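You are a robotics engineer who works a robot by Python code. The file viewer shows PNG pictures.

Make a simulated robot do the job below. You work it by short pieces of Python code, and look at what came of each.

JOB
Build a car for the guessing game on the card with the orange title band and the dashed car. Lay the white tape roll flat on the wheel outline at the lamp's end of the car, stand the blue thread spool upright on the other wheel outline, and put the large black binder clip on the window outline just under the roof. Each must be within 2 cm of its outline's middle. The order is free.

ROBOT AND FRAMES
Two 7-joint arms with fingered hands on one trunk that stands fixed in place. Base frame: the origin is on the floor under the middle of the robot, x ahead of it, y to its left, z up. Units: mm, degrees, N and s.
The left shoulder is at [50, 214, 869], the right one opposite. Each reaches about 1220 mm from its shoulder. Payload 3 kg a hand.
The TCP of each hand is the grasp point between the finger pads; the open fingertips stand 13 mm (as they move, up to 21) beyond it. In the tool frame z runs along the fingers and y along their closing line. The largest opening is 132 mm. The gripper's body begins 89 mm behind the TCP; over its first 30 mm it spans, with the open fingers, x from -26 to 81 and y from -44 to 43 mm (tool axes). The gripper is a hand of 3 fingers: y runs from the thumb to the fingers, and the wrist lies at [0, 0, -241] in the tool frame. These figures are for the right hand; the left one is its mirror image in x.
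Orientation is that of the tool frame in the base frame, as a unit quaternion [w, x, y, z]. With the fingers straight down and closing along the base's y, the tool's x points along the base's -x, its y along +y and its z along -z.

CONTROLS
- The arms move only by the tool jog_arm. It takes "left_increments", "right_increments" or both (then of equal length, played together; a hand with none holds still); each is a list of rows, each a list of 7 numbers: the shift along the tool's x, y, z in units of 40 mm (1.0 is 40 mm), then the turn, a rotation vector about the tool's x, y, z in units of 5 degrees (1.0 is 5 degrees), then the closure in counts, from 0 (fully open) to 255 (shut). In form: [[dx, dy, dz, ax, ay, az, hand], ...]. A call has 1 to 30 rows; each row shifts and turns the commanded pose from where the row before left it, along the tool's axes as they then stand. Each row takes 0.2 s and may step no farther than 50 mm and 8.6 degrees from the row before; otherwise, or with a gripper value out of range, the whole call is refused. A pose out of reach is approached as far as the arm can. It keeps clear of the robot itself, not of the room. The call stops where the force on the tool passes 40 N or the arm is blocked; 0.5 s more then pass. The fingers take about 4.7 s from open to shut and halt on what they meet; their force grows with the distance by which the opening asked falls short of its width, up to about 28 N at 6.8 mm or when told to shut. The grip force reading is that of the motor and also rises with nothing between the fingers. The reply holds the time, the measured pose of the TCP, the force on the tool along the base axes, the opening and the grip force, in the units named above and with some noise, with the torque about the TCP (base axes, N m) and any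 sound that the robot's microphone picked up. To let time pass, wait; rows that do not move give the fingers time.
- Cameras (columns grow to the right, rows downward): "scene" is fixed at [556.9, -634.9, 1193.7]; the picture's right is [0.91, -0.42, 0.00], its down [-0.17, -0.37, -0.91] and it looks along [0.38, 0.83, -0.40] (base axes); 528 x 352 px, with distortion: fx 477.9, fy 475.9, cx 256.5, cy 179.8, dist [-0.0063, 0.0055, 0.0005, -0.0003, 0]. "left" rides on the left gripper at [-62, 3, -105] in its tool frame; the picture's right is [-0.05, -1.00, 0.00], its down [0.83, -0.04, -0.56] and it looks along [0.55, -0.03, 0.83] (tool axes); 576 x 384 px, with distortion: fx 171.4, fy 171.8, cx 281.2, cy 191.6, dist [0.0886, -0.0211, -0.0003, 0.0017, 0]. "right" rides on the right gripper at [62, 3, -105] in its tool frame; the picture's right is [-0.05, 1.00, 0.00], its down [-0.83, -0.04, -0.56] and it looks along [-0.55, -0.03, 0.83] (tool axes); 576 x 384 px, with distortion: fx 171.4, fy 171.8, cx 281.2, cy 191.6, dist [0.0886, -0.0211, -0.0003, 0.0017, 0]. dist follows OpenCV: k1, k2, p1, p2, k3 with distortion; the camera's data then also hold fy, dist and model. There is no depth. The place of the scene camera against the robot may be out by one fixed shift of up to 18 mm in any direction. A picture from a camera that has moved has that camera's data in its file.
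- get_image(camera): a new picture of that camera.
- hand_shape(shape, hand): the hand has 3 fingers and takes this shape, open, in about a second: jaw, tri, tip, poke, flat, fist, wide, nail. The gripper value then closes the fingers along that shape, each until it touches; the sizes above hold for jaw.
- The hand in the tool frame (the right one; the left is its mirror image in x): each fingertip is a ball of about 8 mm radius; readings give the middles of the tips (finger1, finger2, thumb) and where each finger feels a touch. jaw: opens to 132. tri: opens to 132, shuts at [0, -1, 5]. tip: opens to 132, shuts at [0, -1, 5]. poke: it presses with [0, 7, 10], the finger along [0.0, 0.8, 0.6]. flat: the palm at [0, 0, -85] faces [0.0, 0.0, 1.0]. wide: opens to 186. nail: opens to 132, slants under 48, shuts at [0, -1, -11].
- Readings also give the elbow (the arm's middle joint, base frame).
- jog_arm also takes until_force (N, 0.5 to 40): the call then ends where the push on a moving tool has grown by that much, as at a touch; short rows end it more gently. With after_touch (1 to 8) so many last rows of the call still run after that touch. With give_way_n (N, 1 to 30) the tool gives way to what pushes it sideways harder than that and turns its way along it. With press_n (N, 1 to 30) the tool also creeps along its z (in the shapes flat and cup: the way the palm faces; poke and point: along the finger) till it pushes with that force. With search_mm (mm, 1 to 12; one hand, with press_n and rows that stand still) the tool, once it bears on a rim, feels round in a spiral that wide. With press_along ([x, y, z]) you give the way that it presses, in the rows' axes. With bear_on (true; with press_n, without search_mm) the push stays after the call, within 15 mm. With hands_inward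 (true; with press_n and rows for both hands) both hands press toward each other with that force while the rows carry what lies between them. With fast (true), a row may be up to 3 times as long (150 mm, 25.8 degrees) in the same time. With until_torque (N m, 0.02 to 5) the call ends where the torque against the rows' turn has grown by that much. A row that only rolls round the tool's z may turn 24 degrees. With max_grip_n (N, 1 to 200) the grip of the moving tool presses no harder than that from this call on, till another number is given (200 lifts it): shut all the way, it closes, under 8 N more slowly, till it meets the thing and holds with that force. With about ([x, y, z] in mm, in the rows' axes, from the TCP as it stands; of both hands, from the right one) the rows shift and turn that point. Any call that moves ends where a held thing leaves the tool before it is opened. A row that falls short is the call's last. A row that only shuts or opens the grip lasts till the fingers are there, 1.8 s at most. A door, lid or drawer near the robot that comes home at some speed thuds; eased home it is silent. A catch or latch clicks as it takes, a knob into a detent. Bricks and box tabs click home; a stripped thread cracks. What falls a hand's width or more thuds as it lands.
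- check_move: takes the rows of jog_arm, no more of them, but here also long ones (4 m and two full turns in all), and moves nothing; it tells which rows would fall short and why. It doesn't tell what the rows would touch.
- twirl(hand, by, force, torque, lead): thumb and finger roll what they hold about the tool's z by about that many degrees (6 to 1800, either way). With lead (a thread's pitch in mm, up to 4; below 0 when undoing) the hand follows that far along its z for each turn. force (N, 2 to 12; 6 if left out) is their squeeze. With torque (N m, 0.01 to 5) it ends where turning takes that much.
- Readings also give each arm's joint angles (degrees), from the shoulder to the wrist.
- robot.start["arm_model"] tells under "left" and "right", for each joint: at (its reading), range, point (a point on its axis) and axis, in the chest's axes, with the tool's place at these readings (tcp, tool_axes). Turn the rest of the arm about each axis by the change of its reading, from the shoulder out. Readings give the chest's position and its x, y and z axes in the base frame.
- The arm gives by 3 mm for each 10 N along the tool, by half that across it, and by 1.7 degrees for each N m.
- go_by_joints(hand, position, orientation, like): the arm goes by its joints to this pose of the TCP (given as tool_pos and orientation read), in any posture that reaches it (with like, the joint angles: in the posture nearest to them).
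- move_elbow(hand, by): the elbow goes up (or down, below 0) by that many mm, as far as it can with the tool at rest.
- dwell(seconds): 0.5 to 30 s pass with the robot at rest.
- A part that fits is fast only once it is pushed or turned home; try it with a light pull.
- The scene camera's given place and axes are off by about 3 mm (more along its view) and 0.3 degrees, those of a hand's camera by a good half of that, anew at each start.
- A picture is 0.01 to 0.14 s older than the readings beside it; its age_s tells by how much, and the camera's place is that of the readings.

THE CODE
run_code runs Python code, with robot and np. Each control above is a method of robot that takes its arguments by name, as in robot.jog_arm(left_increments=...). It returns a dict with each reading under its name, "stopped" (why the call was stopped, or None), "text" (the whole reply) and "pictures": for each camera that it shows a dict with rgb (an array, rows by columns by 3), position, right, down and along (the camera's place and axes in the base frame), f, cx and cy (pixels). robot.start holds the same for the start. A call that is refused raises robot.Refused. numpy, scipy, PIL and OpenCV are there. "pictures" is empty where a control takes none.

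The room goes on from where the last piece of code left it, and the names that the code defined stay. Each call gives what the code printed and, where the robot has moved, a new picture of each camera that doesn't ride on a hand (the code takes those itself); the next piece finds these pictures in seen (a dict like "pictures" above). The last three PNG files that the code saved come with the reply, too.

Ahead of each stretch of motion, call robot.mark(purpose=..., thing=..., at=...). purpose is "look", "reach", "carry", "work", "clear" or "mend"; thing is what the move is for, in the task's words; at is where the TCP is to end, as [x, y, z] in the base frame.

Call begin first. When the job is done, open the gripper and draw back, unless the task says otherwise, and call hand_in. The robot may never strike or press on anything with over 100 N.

Request:
begin()

```text
The code runs in /workdir/runs/start0.
time_s: 0.0
left_tool_pos: [613.1, 371.1, 968.9]
left_orientation: [0.0, -0.04, 0.999, 0.0]
left_contact_force: [-0.2, -0.5, 0.2]
left_moment: [0.02, 0.01, 0.0]
left_gripper_width: 132.1
left_gripper_force: 0.0
left_shape: jaw
left_fingertips: [[-12.4, 74.3, 5.4], [12.1, 74.4, 5.1], [0.6, -75.4, 3.6]]
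left_joint angles: [14.1, 10.4, 1.4, 19.0, -2.4, 24.3, 79.8]
left_elbow: [396.7, 314.7, 1367.8]
right_tool_pos: [658.2, -189.5, 1036.8]
right_orientation: [0.0, -0.039, 0.999, 0.0]
right_contact_force: [0.2, 0.5, -0.1]
right_moment: [0.05, -0.03, 0.0]
right_gripper_width: 132.1
right_gripper_force: 0.1
right_shape: jaw
right_fingertips: [[11.5, 74.2, 4.7], [-12.5, 73.7, 5.4], [-0.3, -75.4, 4.0]]
right_joint angles: [5.3, 11.0, -5.3, 14.6, 8.8, 29.4, -94.3]
right_elbow: [415.9, -191.5, 1391.9]
chest position: [1.0, -0.0, 953.7]
chest axes: [[1.0, 0.0, 0.0], [0.0, 1.0, 0.0], [0.0, 0.0, 1.0]]
at 0 s; pictures: scene
```

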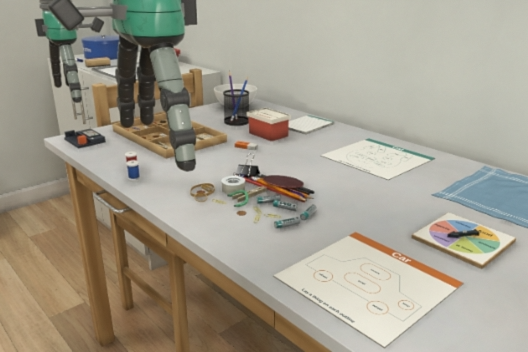

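```python
from PIL import Image
import cv2, json
print(robot.start.keys())
print(robot.start['arm_model'])
def save(rgb,name,scale=1,crop=None):
    im=Image.fromarray(np.asarray(rgb).astype(np.uint8))
    if crop: im=im.crop(crop)
    if scale!=1: im=im.resize((int(im.width*scale),int(im.height*scale)),Image.LANCZOS)
    im.save(name)
P={}
for c in ['scene','left','right']:
    r=robot.get_image(camera=c)
    P[c]=r['pictures'][c]
    print({k:v for k,v in P[c].items() if k!='rgb'})
    save(P[c]['rgb'],c+'0.png',2.5)
```

```text
dict_keys(['stopped', 'text', 'time_s', 'left_tool_pos', 'left_orientation', 'left_contact_force', 'left_moment', 'left_gripper_width', 'left_gripper_force', 'left_shape', 'left_fingertips', 'left_joint angles', 'left_elbow', 'right_tool_pos', 'right_orientation', 'right_contact_force', 'right_moment', 'right_gripper_width', 'right_gripper_force', 'right_shape', 'right_fingertips', 'right_joint angles', 'right_elbow', 'chest position', 'chest axes', 'pictures', 'arm_model'])
{'left': {'at': [14.09, 10.41, 1.36, 19.0, -2.43, 24.26, 79.75], 'range': [[-141.0, 141.0], [-24.0, 37.0], [-36.0, 36.0], [-17.0, 37.0], [-164.0, 164.0], [-39.0, 39.0], [-172.0, 172.0]], 'point': [[50.0, 213.7, -85.0], [89.4, 223.6, 145.3], [165.1, 244.5, 274.9], [398.8, 315.3, 417.1], [468.8, 333.7, 394.6], [614.2, 372.1, 256.0], [614.1, 372.1, 196.0]], 'axis': [[0.0, 0.0, 1.0], [-0.7302, 2.9098, 0.0], [-1.6589, -0.4163, 1.0367], [-1.0679, 3.8514, -0.1624], [-0.9235, -0.2436, 0.2965], [-0.7652, 2.9008, -0.0005], [0.0003, 0.0003, 1.0]], 'slides': [False, False, False, False, False, False, False], 'tcp': [614.1, 372.0, 14.6], 'tool_axes': [[-0.9969, -0.079, 0.0003], [-0.079, 0.9969, -0.0002], [-0.0003, -0.0003, -1.0]]}, 'right': {'at': [5.25, 11.05, -5.28, 14.6, 8.82, 29.35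, -94.28], 'range': [[-141.0, 141.0], [-24.0, 37.0], [-36.0, 36.0], [-17.0, 37.0], [-164.0, 164.0], [-39.0, 39.0], [-172.0, 172.0]], 'point': [[50.0, -213.8, -85.0], [92.8, -217.7, 144.6], [175.8, -218.3, 271.2], [415.2, -190.7, 434.1], [490.9, -190.4, 431.5], [658.2, -189.6, 323.9], [658.2, -189.6, 263.9]], 'axis': [[0.0, 0.0, -1.0], [0.2747, 2.9874, 0.0], [1.6677, -0.1534, -1.0933], [-0.0386, 3.9525, -0.6134], [0.9994, 0.0045, -0.034], [-0.0135, 3.0, -0.0001], [-0.0001, 0.0, -1.0]], 'slides': [False, False, False, False, False, False, False], 'tcp': [658.1, -189.6, 82.5], 'tool_axes': [[-0.9969, -0.0791, 0.0001], [-0.0791, 0.9969, 0.0], [-0.0001, 0.0, -1.0]]}}
{'position': array([ 556.9, -634.9, 1193.7]), 'right': array([ 0.9075, -0.4201,  0.    ]), 'down': array([-0.1699, -0.367 , -0.9146]), 'along': array([ 0.3843,  0.8299, -0.4044]), 'f': 477.9, 'cx': 256.5, 'cy': 179.8, 'fy': 475.9, 'dist': array([-0.0063,  0.0055,  0.0005, -0.0003,  0.    ]), 'model': 'radial', 'age_s': 0.045}
{'position': array([ 675.2,  379.8, 1073.7]), 'right': array([ 1.296e-01, -9.915e-01, -6.000e-04]), 'down': array([-0.824 , -0.1079,  0.5562]), 'along': array([-0.5516, -0.0716, -0.831 ]), 'f': 171.4, 'cx': 281.2, 'cy': 191.6, 'fy': 171.8, 'dist': array([ 0.0886, -0.0211, -0.0003,  0.0017,  0.    ]), 'model': 'radial', 'age_s': 0.047}
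{'position': array([ 596.6, -190.9, 1141.4]), 'right': array([-2.640e-02,  9.996e-01, -7.000e-04]), 'down': array([0.8305, 0.0223, 0.5566]), 'along': array([ 0.5565,  0.0141, -0.8308]), 'f': 171.4, 'cx': 281.2, 'cy': 191.6, 'fy': 171.8, 'dist': array([ 0.0886, -0.0211, -0.0003,  0.0017,  0.    ]), 'model': 'radial', 'age_s': 0.029}
at 0 s; pictures: scene0.png, left0.png, right0.png
```

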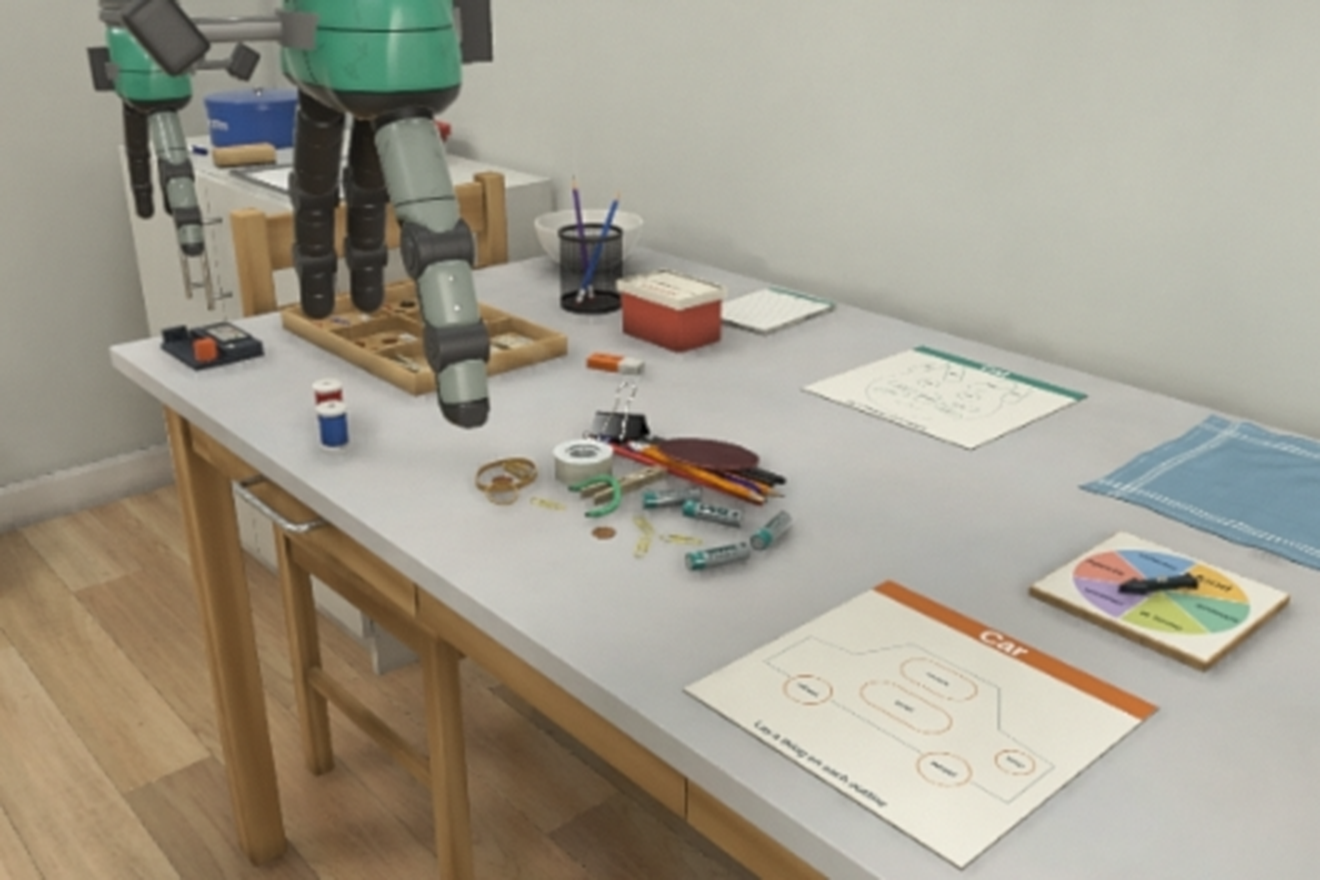

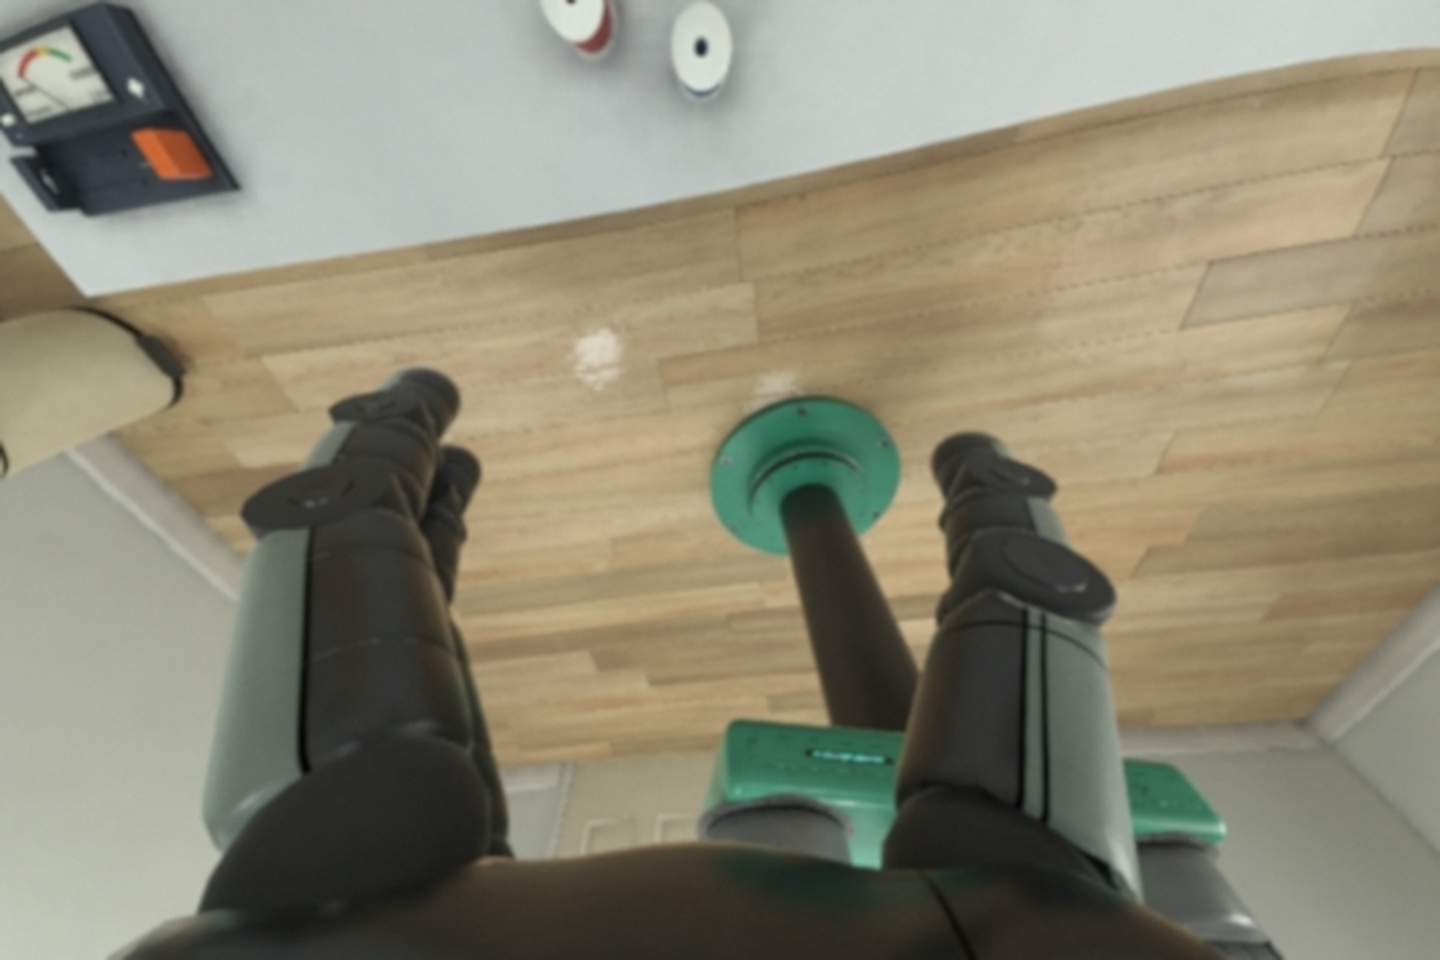

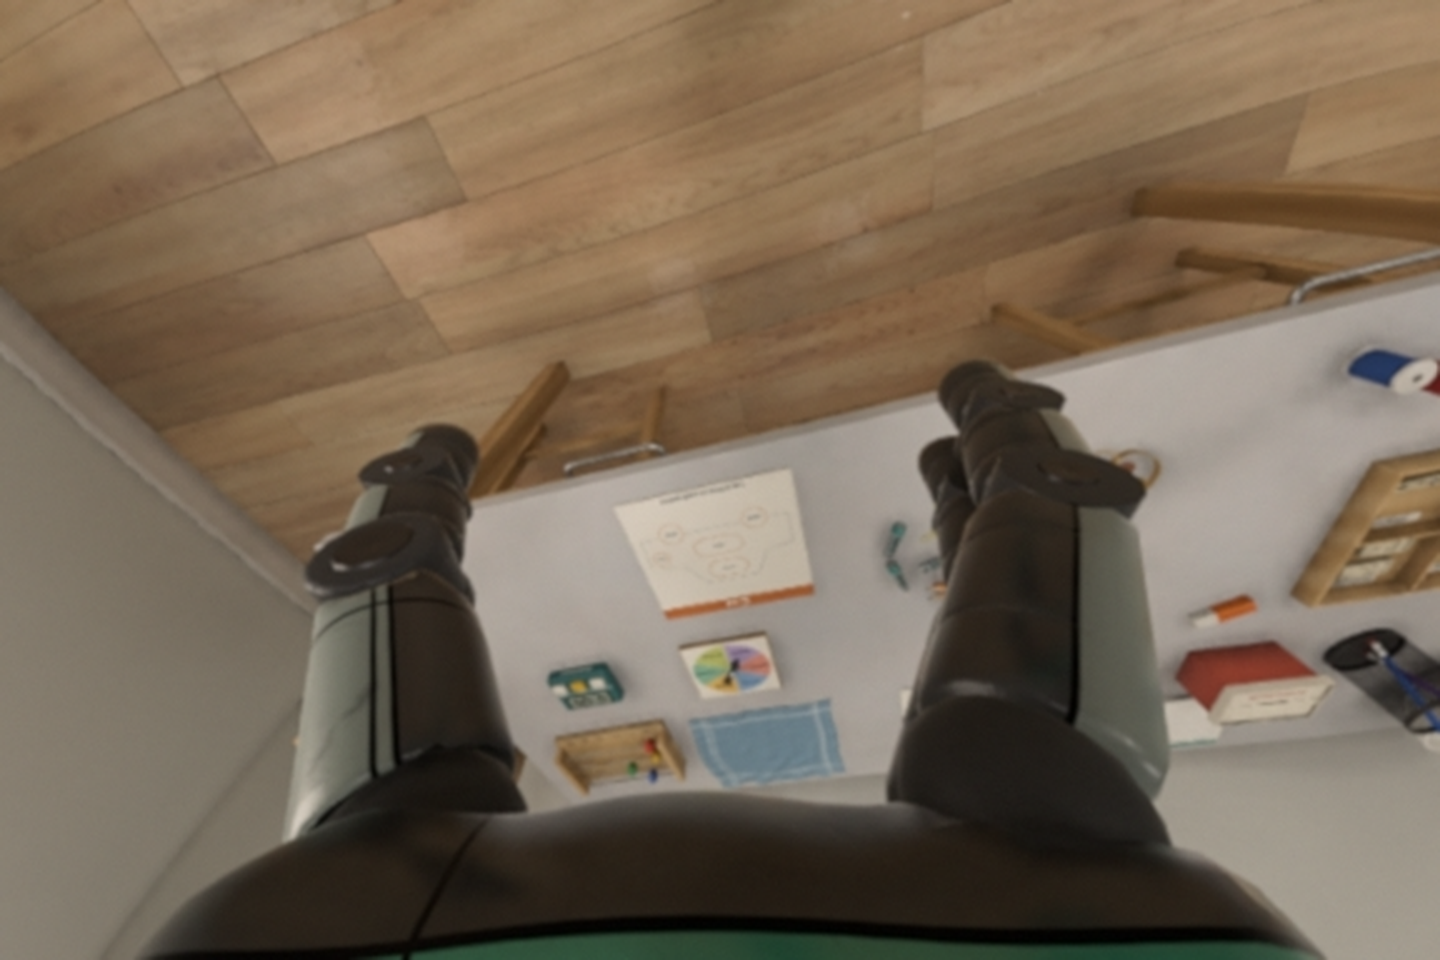

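```python
def avg(cam,n=8):
    ims=[];
    for i in range(n):
        p=robot.get_image(camera=cam)['pictures'][cam]; ims.append(p['rgb'].astype(float))
    p=dict(p); p['rgb']=np.mean(ims,0); return p
S0=avg('scene',12); R0=avg('right',12); L0=avg('left',12)
def zoom(p,box,s,name,grid=10):
    im=Image.fromarray(np.clip(p['rgb'],0,255).astype(np.uint8)).crop(box)
    im=im.resize((im.width*s,im.height*s),Image.BICUBIC)
    a=np.array(im).copy()
    if grid:
      for u in range((box[0]//grid+1)*grid,box[2],grid):
        x=int((u-box[0]+.5)*s); cv2.line(a,(x,0),(x,8),(255,0,0),1); cv2.putText(a,str(u),(x-12,20),0,.4,(255,0,0),1)
      for v in range((box[1]//grid+1)*grid,box[3],grid):
        y=int((v-box[1]+.5)*s); cv2.line(a,(0,y),(8,y),(255,0,0),1); cv2.putText(a,str(v),(10,y+4),0,.4,(255,0,0),1)
    Image.fromarray(a).save(name)
zoom(S0,(180,135,330,240),9,'a.png')
zoom(S0,(265,220,475,352),6,'b.png')
zoom(R0,(235,175,340,255),12,'c.png')
```

```text
at 0 s; pictures: a.png, b.png, c.png
```

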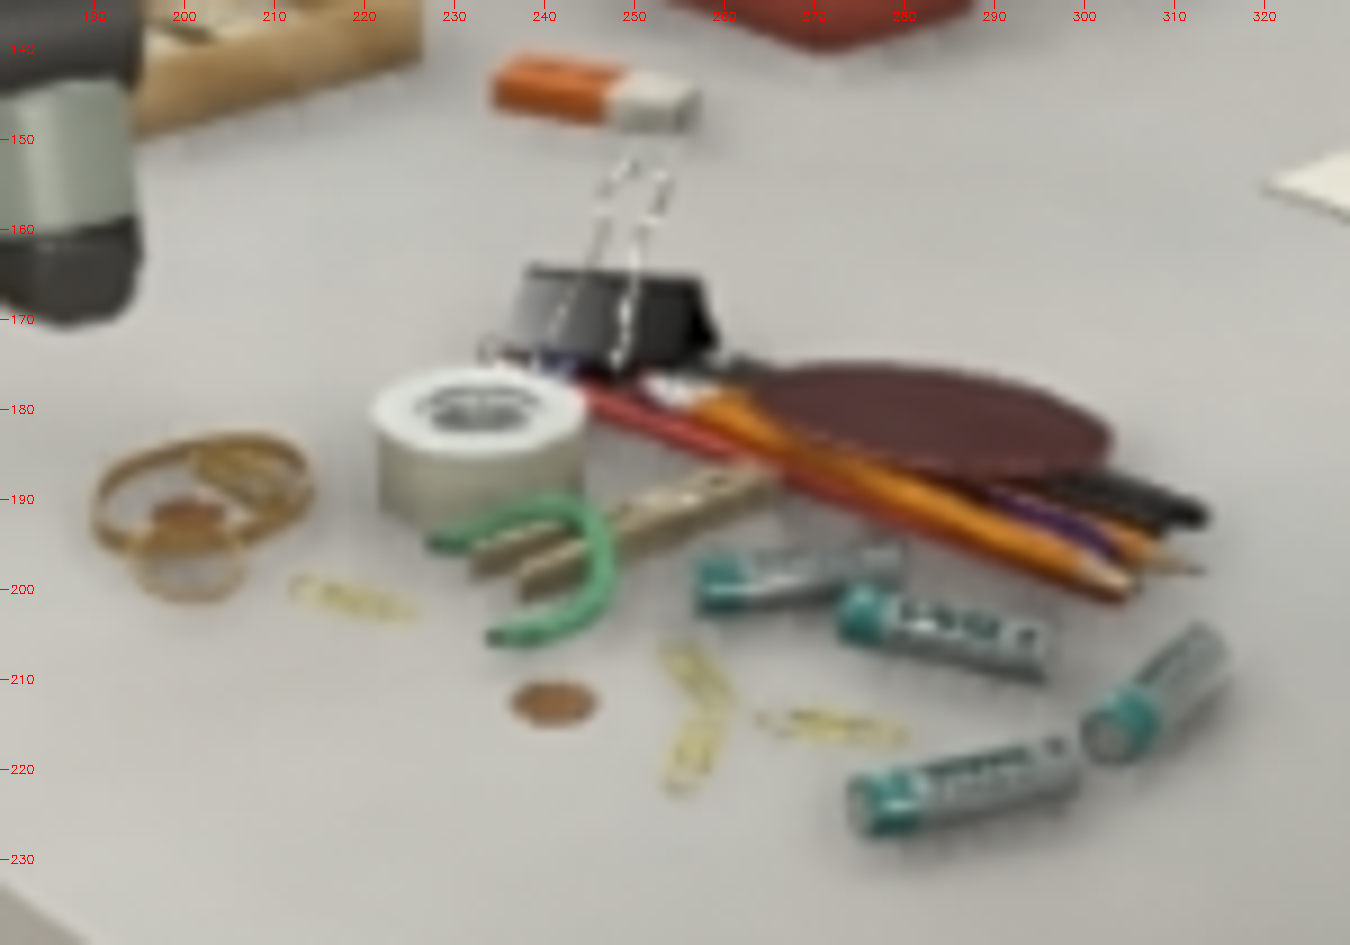

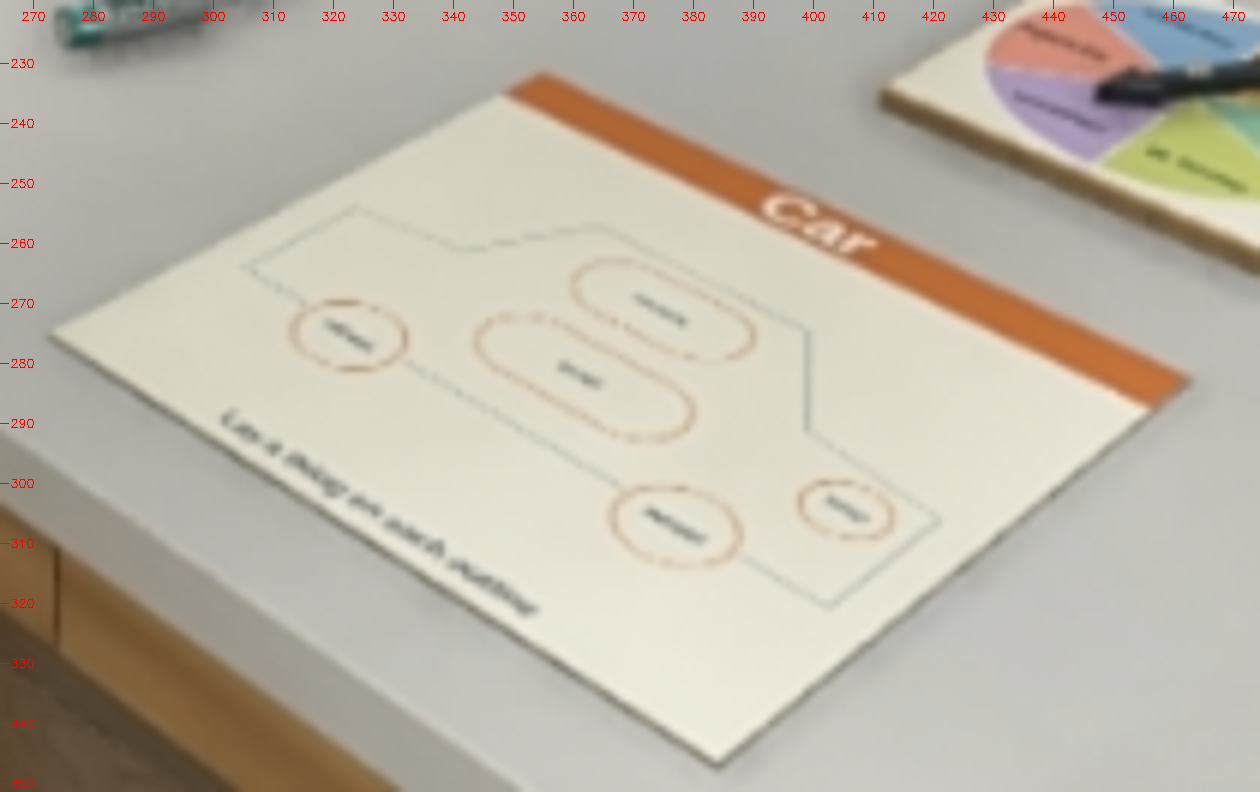

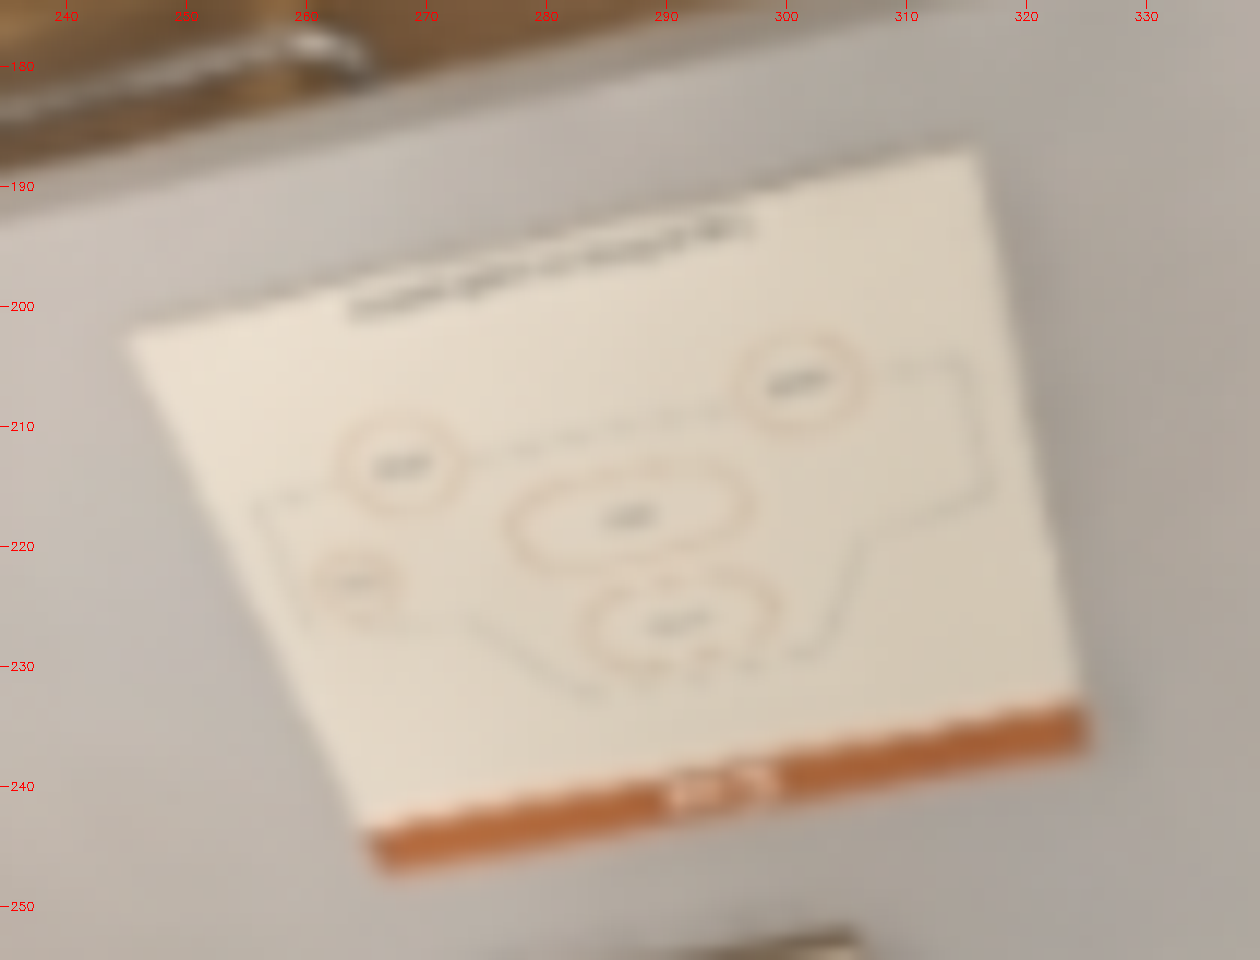

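```python
def K(p): return np.array([[p['f'],0,p['cx']],[0,p['fy'],p['cy']],[0,0,1.]])
def Rc(p): return np.array([p['right'],p['down'],p['along']]).T
def ray(p,uv):
    x=cv2.undistortPointsIter(np.array([[uv]],float),K(p),np.array(p['dist'],float),None,None,(3,200,1e-10))[0,0]
    d=Rc(p)@np.array([x[0],x[1],1]); return np.array(p['position'],float),d/np.linalg.norm(d)
def proj(p,X):
    X=np.atleast_2d(X).astype(float); c=(X-p['position'])@Rc(p)
    return cv2.projectPoints(c,np.zeros(3),np.zeros(3),K(p),np.array(p['dist'],float))[0][:,0].squeeze()
def onz(p,uv,z):
    o,d=ray(p,uv); return o+d*(z-o[2])/d[2]
def tri(obs):
    A=np.zeros((3,3));b=np.zeros(3);rs=[ray(p,uv) for p,uv in obs]
    for o,d in rs:
        M=np.eye(3)-np.outer(d,d);A+=M;b+=M@o
    X=np.linalg.solve(A,b)
    return X,[round(float(np.linalg.norm(np.cross(X-o,d))),1) for o,d in rs]
def zp(box,s,X,Y): return (box[0]+X/s-.5,box[1]+Y/s-.5)
np.set_printoptions(precision=1,suppress=True)
sb=lambda X,Y:zp((265,220),6,X,Y); rb=lambda X,Y:zp((235,175),12,X,Y)
pairs={'cNL':(sb(47,334),rb(978,145)),'cNR':(sb(718,766),rb(122,335)),'cFL':(sb(543,69),rb(1093,752)),'cFR':(sb(1193,378),rb(378,880)),
'wheelL':(sb(349,336),rb(800,382)),'wheelLamp':(sb(676,527),rb(402,466)),'win':(sb(663,311),rb(680,622)),'door':(sb(584,377),rb(630,517)),'lamp':(sb(846,510),rb(355,582))}
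for k,(a,b) in pairs.items(): print(k,*tri([(S0,a),(R0,b)]))
zoom(S0,(40,115,160,195),11,'a.png')
zoom(L0,(200,0,320,80),11,'b.png')
zoom(R0,(420,120,576,270),7,'c.png')
```

```text
cNL [832.1 -95.2 765.7] [1.5, 1.5]
cNR [ 892.5 -285.3  761.1] [1.8, 1.8]
cFL [1023.4  -38.5  765. ] [3.4, 3.4]
cFR [1083.1 -229.9  762.8] [2.6, 2.6]
wheelL [ 901.1 -126.9  763.8] [2.7, 2.7]
wheelLamp [ 931. -221.  762.] [2.6, 2.6]
win [ 981.5 -150.4  762.4] [2.9, 2.9]
door [ 946.2 -164.8  762.2] [2.8, 2.8]
lamp [ 969.9 -233.4  762.4] [3.0, 3.0]
at 0 s; pictures: a.png, b.png, c.png
```

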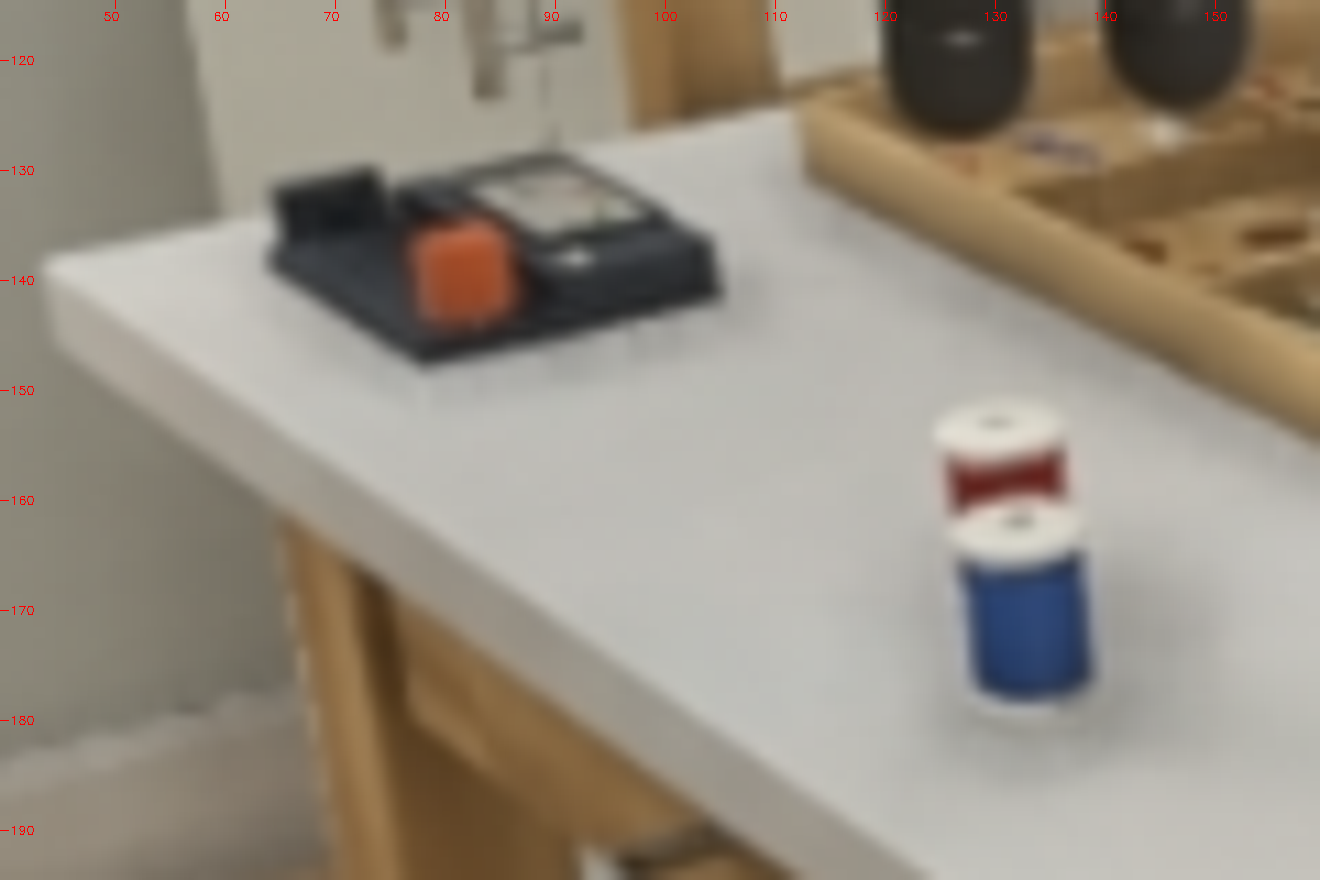

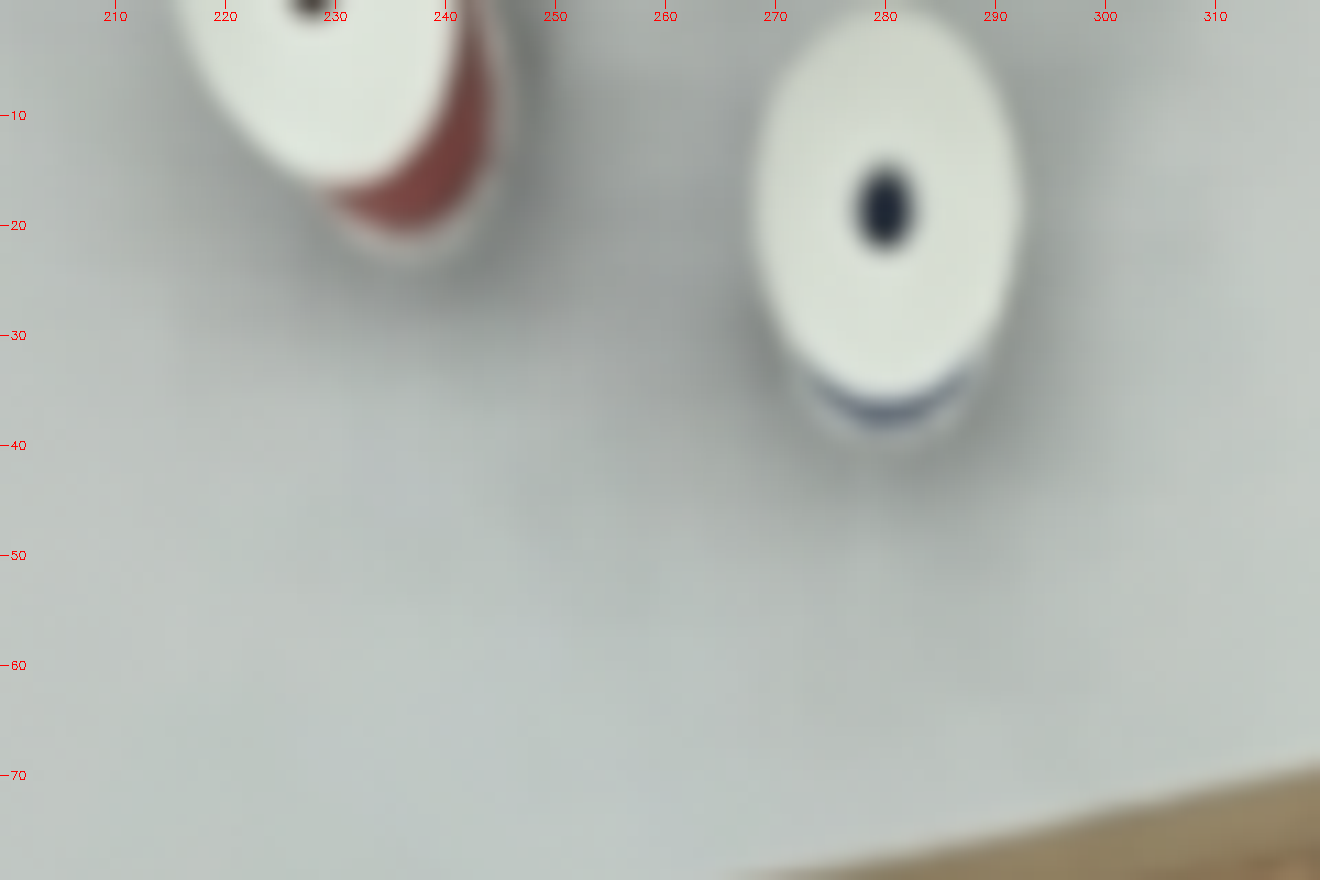

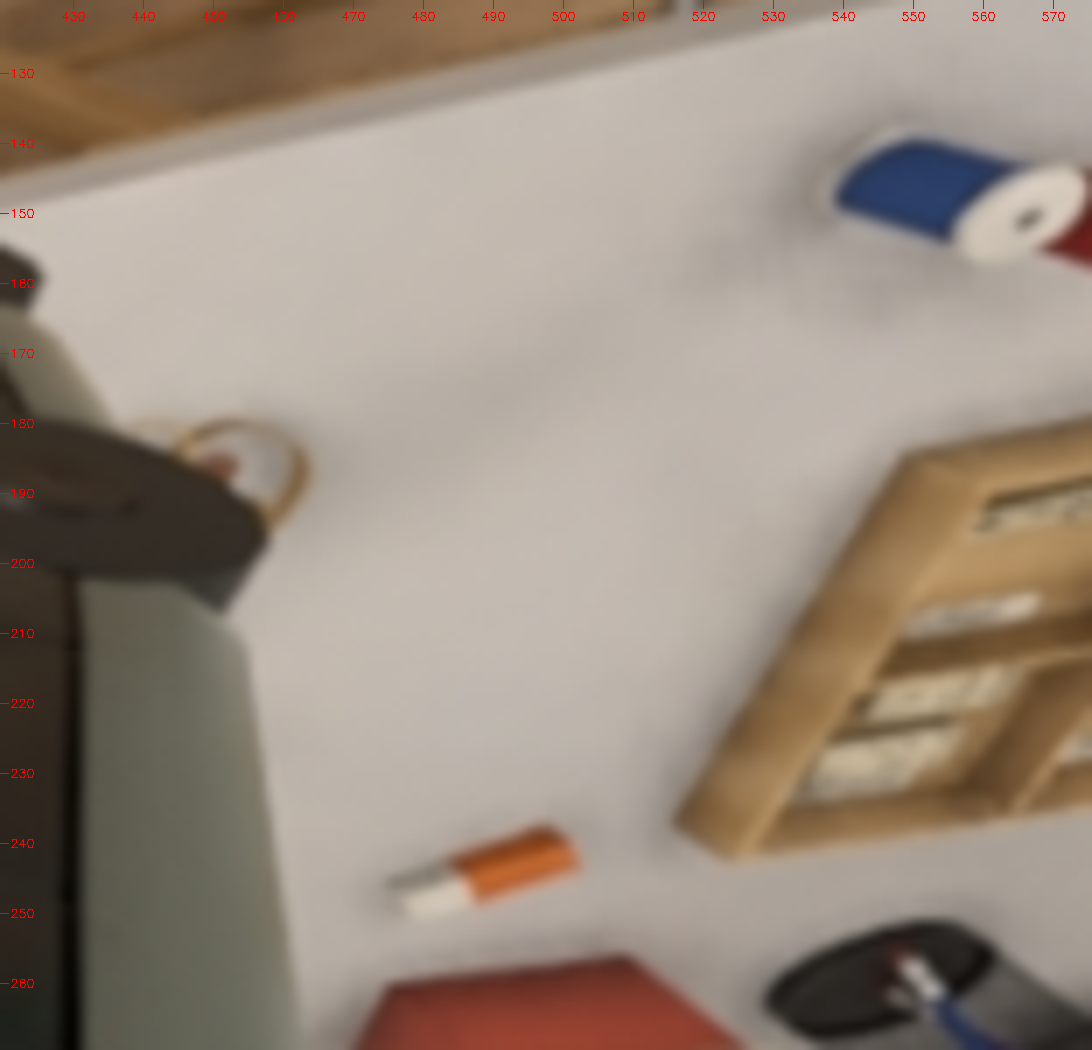

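```python
sp_s=zp((40,115),11,1018,523); sp_l=zp((200,0),11,885,207); sp_r=zp((420,120),7,1024,215)
print(tri([(L0,sp_l),(R0,sp_r)]),tri([(L0,sp_l),(S0,sp_s)]),tri([(S0,sp_s),(R0,sp_r)]))
print(proj(R0,ray(R0,sp_r)[0]+500*ray(R0,sp_r)[1]),sp_r)
red_s=zp((40,115),11,997,424); red_l=zp((200,0),11,312,-15)
print(tri([(L0,red_l),(S0,red_s)]))
tc_s=zp((40,115),11,42,262); tc_l=(88/2.5-.5,297/2.5-.5)
print(tri([(L0,tc_l),(S0,tc_s)]))
bc_s=zp((40,115),11,425,368); bc_l=(241/2.5-.5,190/2.5-.5)
print(tri([(L0,bc_l),(S0,bc_s)]))
from scipy.spatial.transform import Rotation as Rot
def q2R(q): return Rot.from_quat([q[1],q[2],q[3],q[0]]).as_matrix()
st=robot.start
for h in ['left','right']:
    R=q2R(st[h+'_orientation']); T=np.array(st[h+'_fingertips'])@R.T+st[h+'_tool_pos']
    print(h,T,proj(S0,T), proj(L0 if h=='left' else R0,T))
zoom(S0,(30,50,210,180),7,'a.png')
```

```text
(array([724.7, 388.3, 777.6]), [0.4, 0.4]) (array([722.2, 387.7, 796.4]), [0.3, 0.3]) (array([709. , 312.9, 825.2]), [1.3, 1.3])
[565.7 150.2] (565.7857142857142, 150.21428571428572)
(array([729.1, 444.3, 797.6]), [0.4, 0.4])
(array([551.4, 769.1, 757.9]), [3.0, 3.0])
(array([629.8, 644.5, 759.3]), [1.1, 1.1])
left [[619.5 446.2 963.5]
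 [595.1 444.3 963.8]
 [618.5 295.9 965.3]] [[ 69.5  87.6]
 [ 57.2  88.7]
 [ 76.4 103.2]] [[171.6 157.5]
 [181.7 188.8]
 [386.6 185.3]]
right [[ 641.  -116.4 1032.1]
 [ 664.9 -115.  1031.4]
 [ 664.4 -264.6 1032.8]] [[128.4 128.7]
 [149.7 126.2]
 [189.5 171.8]] [[393.2 157.4]
 [381.4 187.8]
 [176.7 183.5]]
at 0 s; pictures: a.png
```

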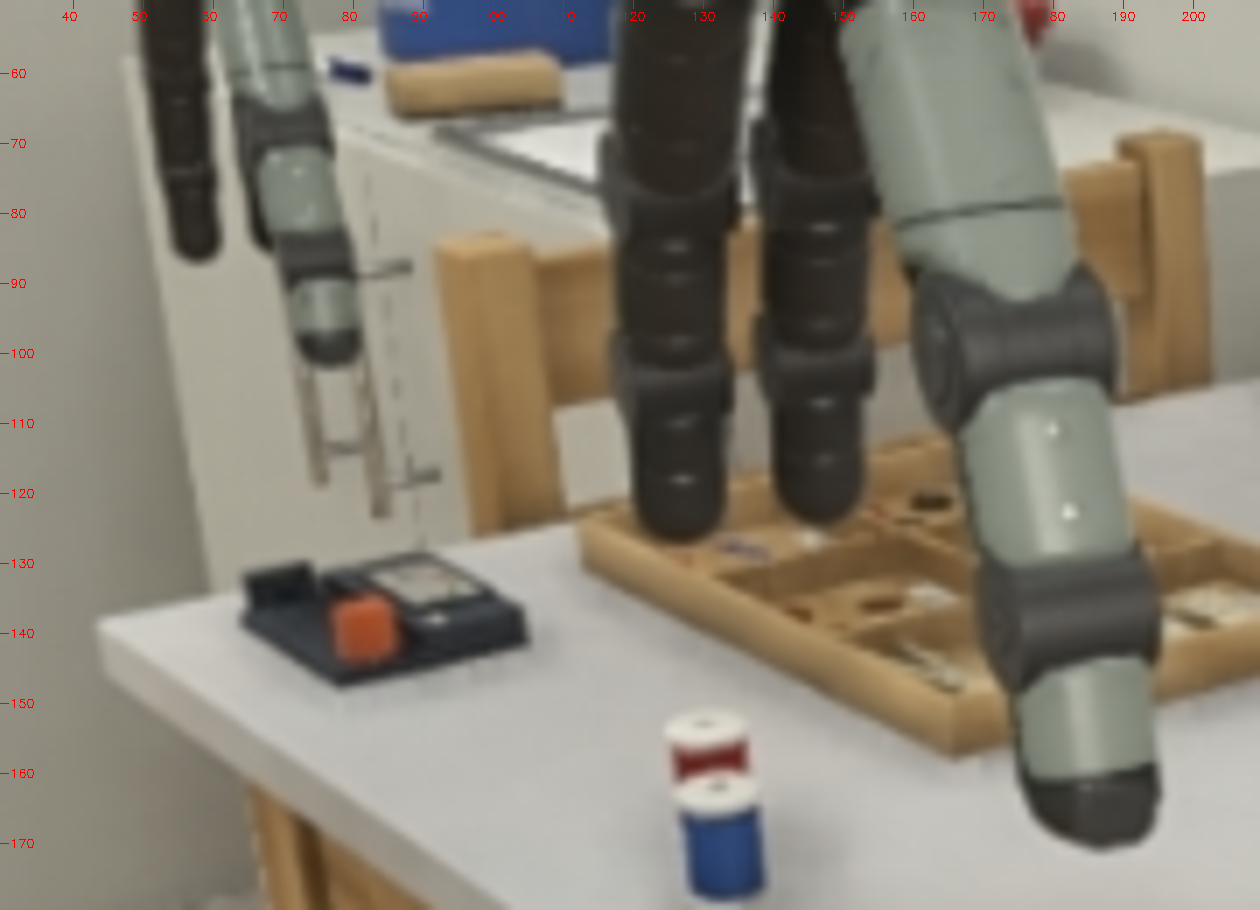

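```python
from scipy.optimize import least_squares
def adj(p,dp,dr):
    q=dict(p); q['position']=np.array(p['position'])+dp
    M=Rot.from_rotvec(np.radians(dr)).as_matrix()
    for k in ['right','down','along']: q[k]=M@p[k]
    return q
tipsW={h:np.array(st[h+'_fingertips'])@q2R(st[h+'_orientation']).T+st[h+'_tool_pos'] for h in ['left','right']}
tipobs=[(tipsW['right'][0],(126.5,119.8)),(tipsW['right'][1],(146.5,117.3)),(tipsW['right'][2],(186,161.6)),(tipsW['left'][2],(76.5,97.7)),(tipsW['left'][1],(57.8,83.6))]
def cams(x): return adj(S0,x[0:3],x[3:6]),adj(R0,x[6:9],x[9:12]),adj(L0,x[12:15],x[15:18])
def res(x):
    S,R,L=cams(x); zt=x[18]; r=[]
    r+=list(x[0:3]/10)+list(x[3:6]/.25)+list(x[6:9]/1.5)+list(x[9:12]/.2)+list(x[12:15]/1.5)+list(x[15:18]/.2)
    for X,uv in tipobs: r+=list((proj(S,X)-uv)/1.0)
    for k,(a,b) in pairs.items(): r+=list((proj(R,onz(S,a,zt+1))-b)/.5)
    for a,b in [(tc_s,tc_l),(bc_s,bc_l)]: r+=list((proj(S,onz(L,b,zt))-a)/.7)
    X=x[19:22]
    r+=list((proj(S,X)-sp_s)/.5)+list((proj(L,X)-sp_l)/.7)+list((proj(R,X)-sp_r)/1.)
    return np.array(r)
x0=np.zeros(22);x0[18]=755;x0[19:]=[722,388,790]
o=least_squares(res,x0); print(o.x,o.cost); print(np.sqrt(np.diag(np.linalg.inv(o.jac.T@o.jac))))
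XC=o.x.copy(); S,Rr,Ll=cams(XC); ZT=XC[18]
for k,(a,b) in pairs.items(): print(k,onz(S,a,ZT+1))
sa=lambda X,Y:zp((180,135),9,X,Y)
print('tape top',[onz(S,sa(479,410),ZT+h) for h in (15,20,25)])
print('tape L/R',onz(S,sa(371,412),ZT+20),onz(S,sa(587,408),ZT+20))
print('tape bottom L',onz(S,sa(379,497),ZT))
for n,uv in dict(clipBR=(720,345),clipFR=(690,378),clipFL=(500,365),coin=(553,704),peg1=(480,575),peg2=(770,495),pencil1=(490,365),pencil2=(1130,600)).items(): print(n,onz(S,sa(*uv),ZT))
# top-down rectified view
def ortho(p,x0,x1,y0,y1,z,s,name,step=20):
    xs=np.arange(x1,x0,-1/s); ys=np.arange(y1,y0,-1/s)
    G=np.stack(list(np.meshgrid(xs,ys,indexing='ij'))+[np.full((len(xs),len(ys)),z)],-1)
    uv=proj(p,G.reshape(-1,3)).reshape(len(xs),len(ys),2).astype(np.float32)
    a=cv2.remap(np.clip(p['rgb'],0,255).astype(np.uint8),uv[...,0],uv[...,1],cv2.INTER_CUBIC)
    for x in range(int(x0//step+1)*step,int(x1),step):
        v=int((x1-x)*s); cv2.line(a,(0,v),(8,v),(255,0,0),1); cv2.putText(a,str(x),(10,v+4),0,.4,(255,0,0),1)
        for y in range(int(y0//step+1)*step,int(y1),step): cv2.circle(a,(int((y1-y)*s),v),1,(255,0,0),-1)
    for y in range(int(y0//step+1)*step,int(y1),step):
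        u=int((y1-y)*s); cv2.line(a,(u,0),(u,8),(255,0,0),1); cv2.putText(a,str(y),(u-12,20),0,.4,(255,0,0),1)
    Image.fromarray(a).save(name)
ortho(S,740,1060,0,340,ZT+5,3.5,'a.png')
```

```text
[  0.2 -11.4  -4.6  -0.2   0.1   0.1  -0.4   0.8   0.6   0.2   0.    0.1
  -0.7  -0.2  -0.2  -0.    0.1   0.  742.  722.9 387.8 783. ] 5.939541465352963
[1.8 4.3 2.5 0.1 0.2 0.1 1.2 1.4 1.3 0.1 0.2 0.1 1.2 1.5 1.4 0.2 0.2 0.2
 3.  1.3 1.9 2. ]
cNL [843.  -86.7 743. ]
cNR [ 903.  -287.3  743. ]
cFL [1043.4  -26.6  743. ]
cFR [1102.3 -227.7  743. ]
wheelL [ 914.7 -120.8  743. ]
wheelLamp [ 944.3 -219.7  743. ]
win [ 996.8 -146.3  743. ]
door [ 960.1 -161.5  743. ]
lamp [ 985.4 -231.8  743. ]
tape top [array([914.2, 253.3, 757. ]), array([910.1, 242.8, 762. ]), array([906. , 232.4, 767. ])]
tape L/R [885.8 252.7 762. ] [934.4 232.9 762. ]
tape bottom L [884.8 246.4 742. ]
clipBR [1000.3  296.9  742. ]
clipFR [984.  280.5 742. ]
clipFL [942.5 309.  742. ]
coin [881.1 129.6 742. ]
peg1 [890.9 196.2 742. ]
peg2 [971.8 207.5 742. ]
pencil1 [940.2 310.1 742. ]
pencil2 [1022.7  120.9  742. ]
at 0 s; pictures: a.png
```

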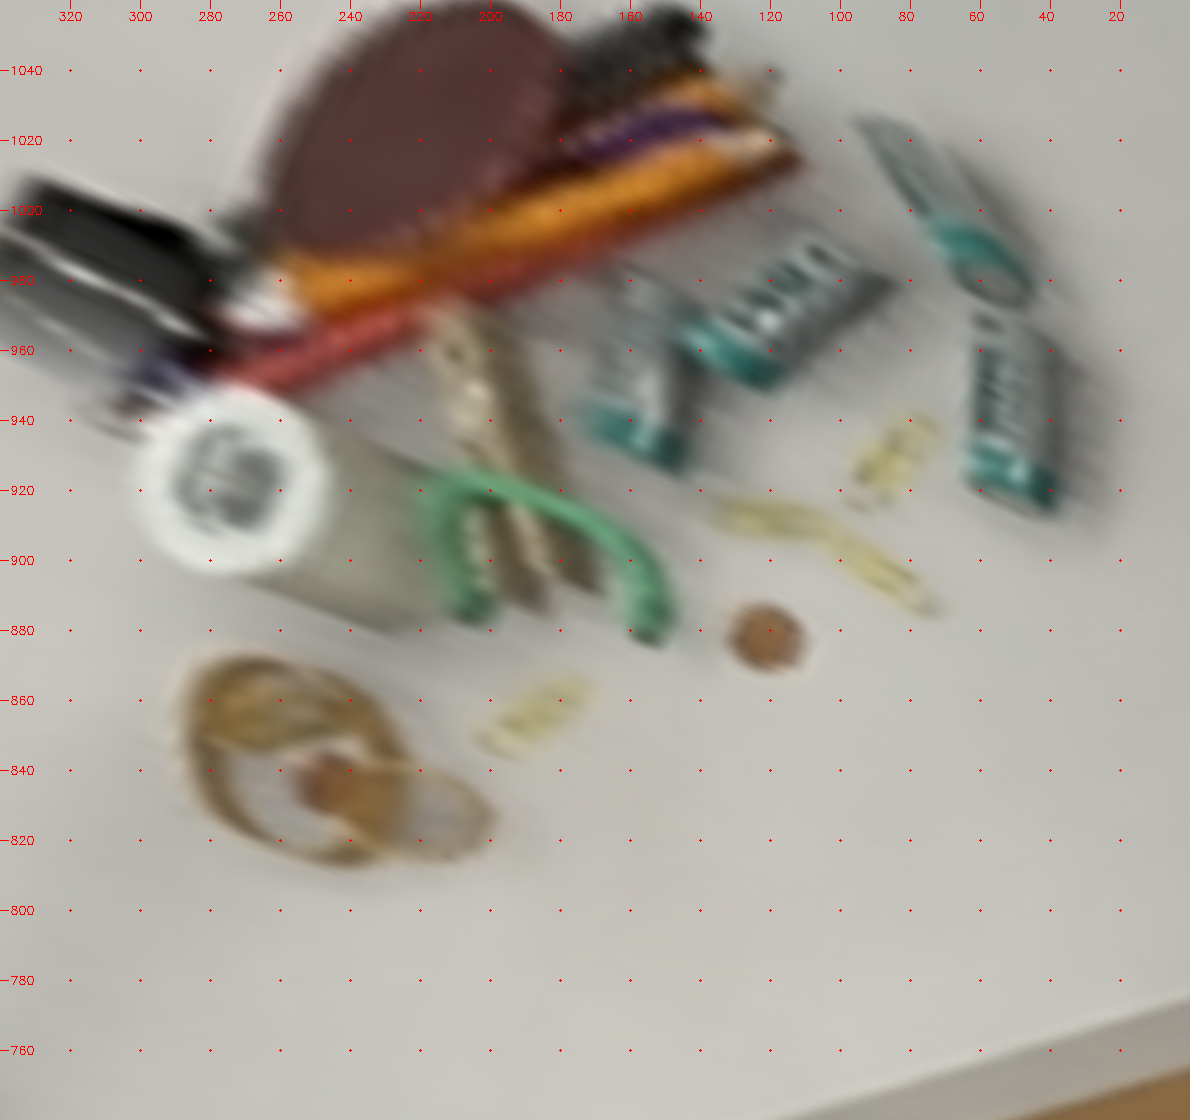

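```python
R_DOWN=np.diag([-1.,1,-1])
def Rt(yaw,tilt=0,tdir=0):
    # yaw of the tool about base z; tilt: fingers lean toward the base direction tdir
    R=Rot.from_euler('z',yaw,degrees=True).as_matrix()@R_DOWN
    d=np.array([np.cos(np.radians(tdir)),np.sin(np.radians(tdir)),0]); ax=np.cross([0,0,-1],d)
    return Rot.from_rotvec(np.radians(tilt)*ax).as_matrix()@R
def row(p0,R0_,p1,R1,g):
    return list(R0_.T@(np.array(p1,float)-p0)/40)+list(np.degrees(Rot.from_matrix(R0_.T@R1).as_rotvec())/5)+[float(g)]
last=robot.start
def pose(h): return np.array(last[h+'_tool_pos'],float),q2R(last[h+'_orientation'])
def chk(h,ps,g=0):
    p,R=pose(h); rows=[]
    for p1,R1 in ps: rows.append(row(p,R,p1,R1,g)); p,R=np.array(p1,float),R1
    return robot.check_move(**{h+'_increments':rows})
T={'spool':(723,388,768),'tape':(907,235,762),'clip':(975,305,760),'wL':(915,-121,768),'wLamp':(944,-220,762),'win':(997,-146,760)}
for h in ['left','right']:
    for k,p in T.items():
        r=chk(h,[(np.array(p)+[0,0,100],Rt(0)),(p,Rt(0))]); print(h,k,r['text'])
zoom(S0,(105,60,345,165),6,'a.png')
```

```text
left spool every row is in reach
left fingertips at the last pose, as now bent (base frame): [[736.0, 463.0, 762.0], [712.0, 463.0, 762.0], [724.0, 314.0, 763.0]]
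left tape left hand would fall short: row 1, 2 (row 1: joint 6 at its end (1 is at the shoulder); short by 74.0 mm and 1.0 degrees; no clear posture reaches the last pose from here; it does with the tool turned by [11.0, -11.0, 0.0] degrees about the base axes)
left fingertips at the last pose, as now bent (base frame): [[920.0, 310.0, 756.0], [896.0, 310.0, 756.0], [908.0, 161.0, 757.0]]
left clip left hand would fall short: row 1, 2 (row 1: joint 6 at its end (1 is at the shoulder); short by 155.0 mm and 2.0 degrees; no clear posture reaches the last pose from here; it does with the tool turned by [0.0, -30.0, 0.0] degrees about the base axes)
left fingertips at the last pose, as now bent (base frame): [[988.0, 380.0, 754.0], [964.0, 380.0, 754.0], [976.0, 231.0, 755.0]]
left wL left hand would fall short: row 1, 2 (row 1: joint 6 at its end (1 is at the shoulder); short by 187.0 mm and 1.0 degrees; no clear posture reaches the last pose from here; it does with the tool turned by [-21.0, -21.0, 0.0] degrees about the base axes)
left fingertips at the last pose, as now bent (base frame): [[928.0, -46.0, 762.0], [904.0, -46.0, 762.0], [915.0, -195.0, 764.0]]
left wLamp left hand would fall short: row 1, 2 (row 1: joint 6 at its end (1 is at the shoulder); short by 273.0 mm and 2.0 degrees; no clear posture reaches the last pose from here)
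left fingertips at the last pose, as now bent (base frame): [[956.0, -146.0, 756.0], [932.0, -145.0, 756.0], [944.0, -294.0, 758.0]]
left win left hand would fall short: row 1, 2 (row 1: joint 6 at its end (1 is at the shoulder); short by 291.0 mm and 2.0 degrees; no clear posture reaches the last pose from here)
left fingertips at the last pose, as now bent (base frame): [[1009.0, -71.0, 754.0], [985.0, -71.0, 754.0], [997.0, -220.0, 755.0]]
right spool right hand would fall short: row 1, 2 (row 1: joint 6 at its end (1 is at the shoulder); short by 174.0 mm and 1.0 degrees; no clear posture reaches the last pose from here; it does with the tool turned by [30.0, 0.0, 0.0] degrees about the base axes)
right fingertips at the last pose, as now bent (base frame): [[710.0, 462.0, 762.0], [734.0, 462.0, 762.0], [722.0, 313.0, 763.0]]
right tape right hand would fall short: row 1, 2 (row 1: joint 6 at its end (1 is at the shoulder); short by 250.0 mm and 2.0 degrees; no clear posture reaches the last pose from here)
right fingertips at the last pose, as now bent (base frame): [[894.0, 309.0, 756.0], [918.0, 309.0, 756.0], [906.0, 160.0, 757.0]]
right clip right hand would fall short: row 1, 2 (row 1: joint 6 at its end (1 is at the shoulder); short by 366.0 mm and 2.0 degrees; no clear posture reaches the last pose from here)
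right fingertips at the last pose, as now bent (base frame): [[962.0, 379.0, 754.0], [986.0, 379.0, 754.0], [974.0, 230.0, 755.0]]
right wL right hand would fall short: row 1, 2 (row 1: joint 6 at its end (1 is at the shoulder); short by 102.0 mm and 1.0 degrees; no clear posture reaches the last pose from here; it does with the tool turned by [0.0, -15.0, 0.0] degrees about the base axes)
right fingertips at the last pose, as now bent (base frame): [[903.0, -47.0, 762.0], [927.0, -47.0, 762.0], [915.0, -196.0, 763.0]]
right wLamp right hand would fall short: row 1, 2 (row 1: joint 6 at its end (1 is at the shoulder); short by 132.0 mm and 1.0 degrees; no clear posture reaches the last pose from here; it does with the tool turned by [21.0, -21.0, 0.0] degrees about the base axes)
right fingertips at the last pose, as now bent (base frame): [[932.0, -146.0, 756.0], [956.0, -146.0, 756.0], [944.0, -295.0, 757.0]]
right win right hand would fall short: row 1, 2 (row 1: joint 6 at its end (1 is at the shoulder); short by 198.0 mm and 2.0 degrees; no clear posture reaches the last pose from here; it does with the tool turned by [0.0, -30.0, 0.0] degrees about the base axes)
right fingertips at the last pose, as now bent (base frame): [[985.0, -72.0, 754.0], [1009.0, -72.0, 754.0], [997.0, -221.0, 755.0]]
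at 0 s; pictures: scene, a.png
```

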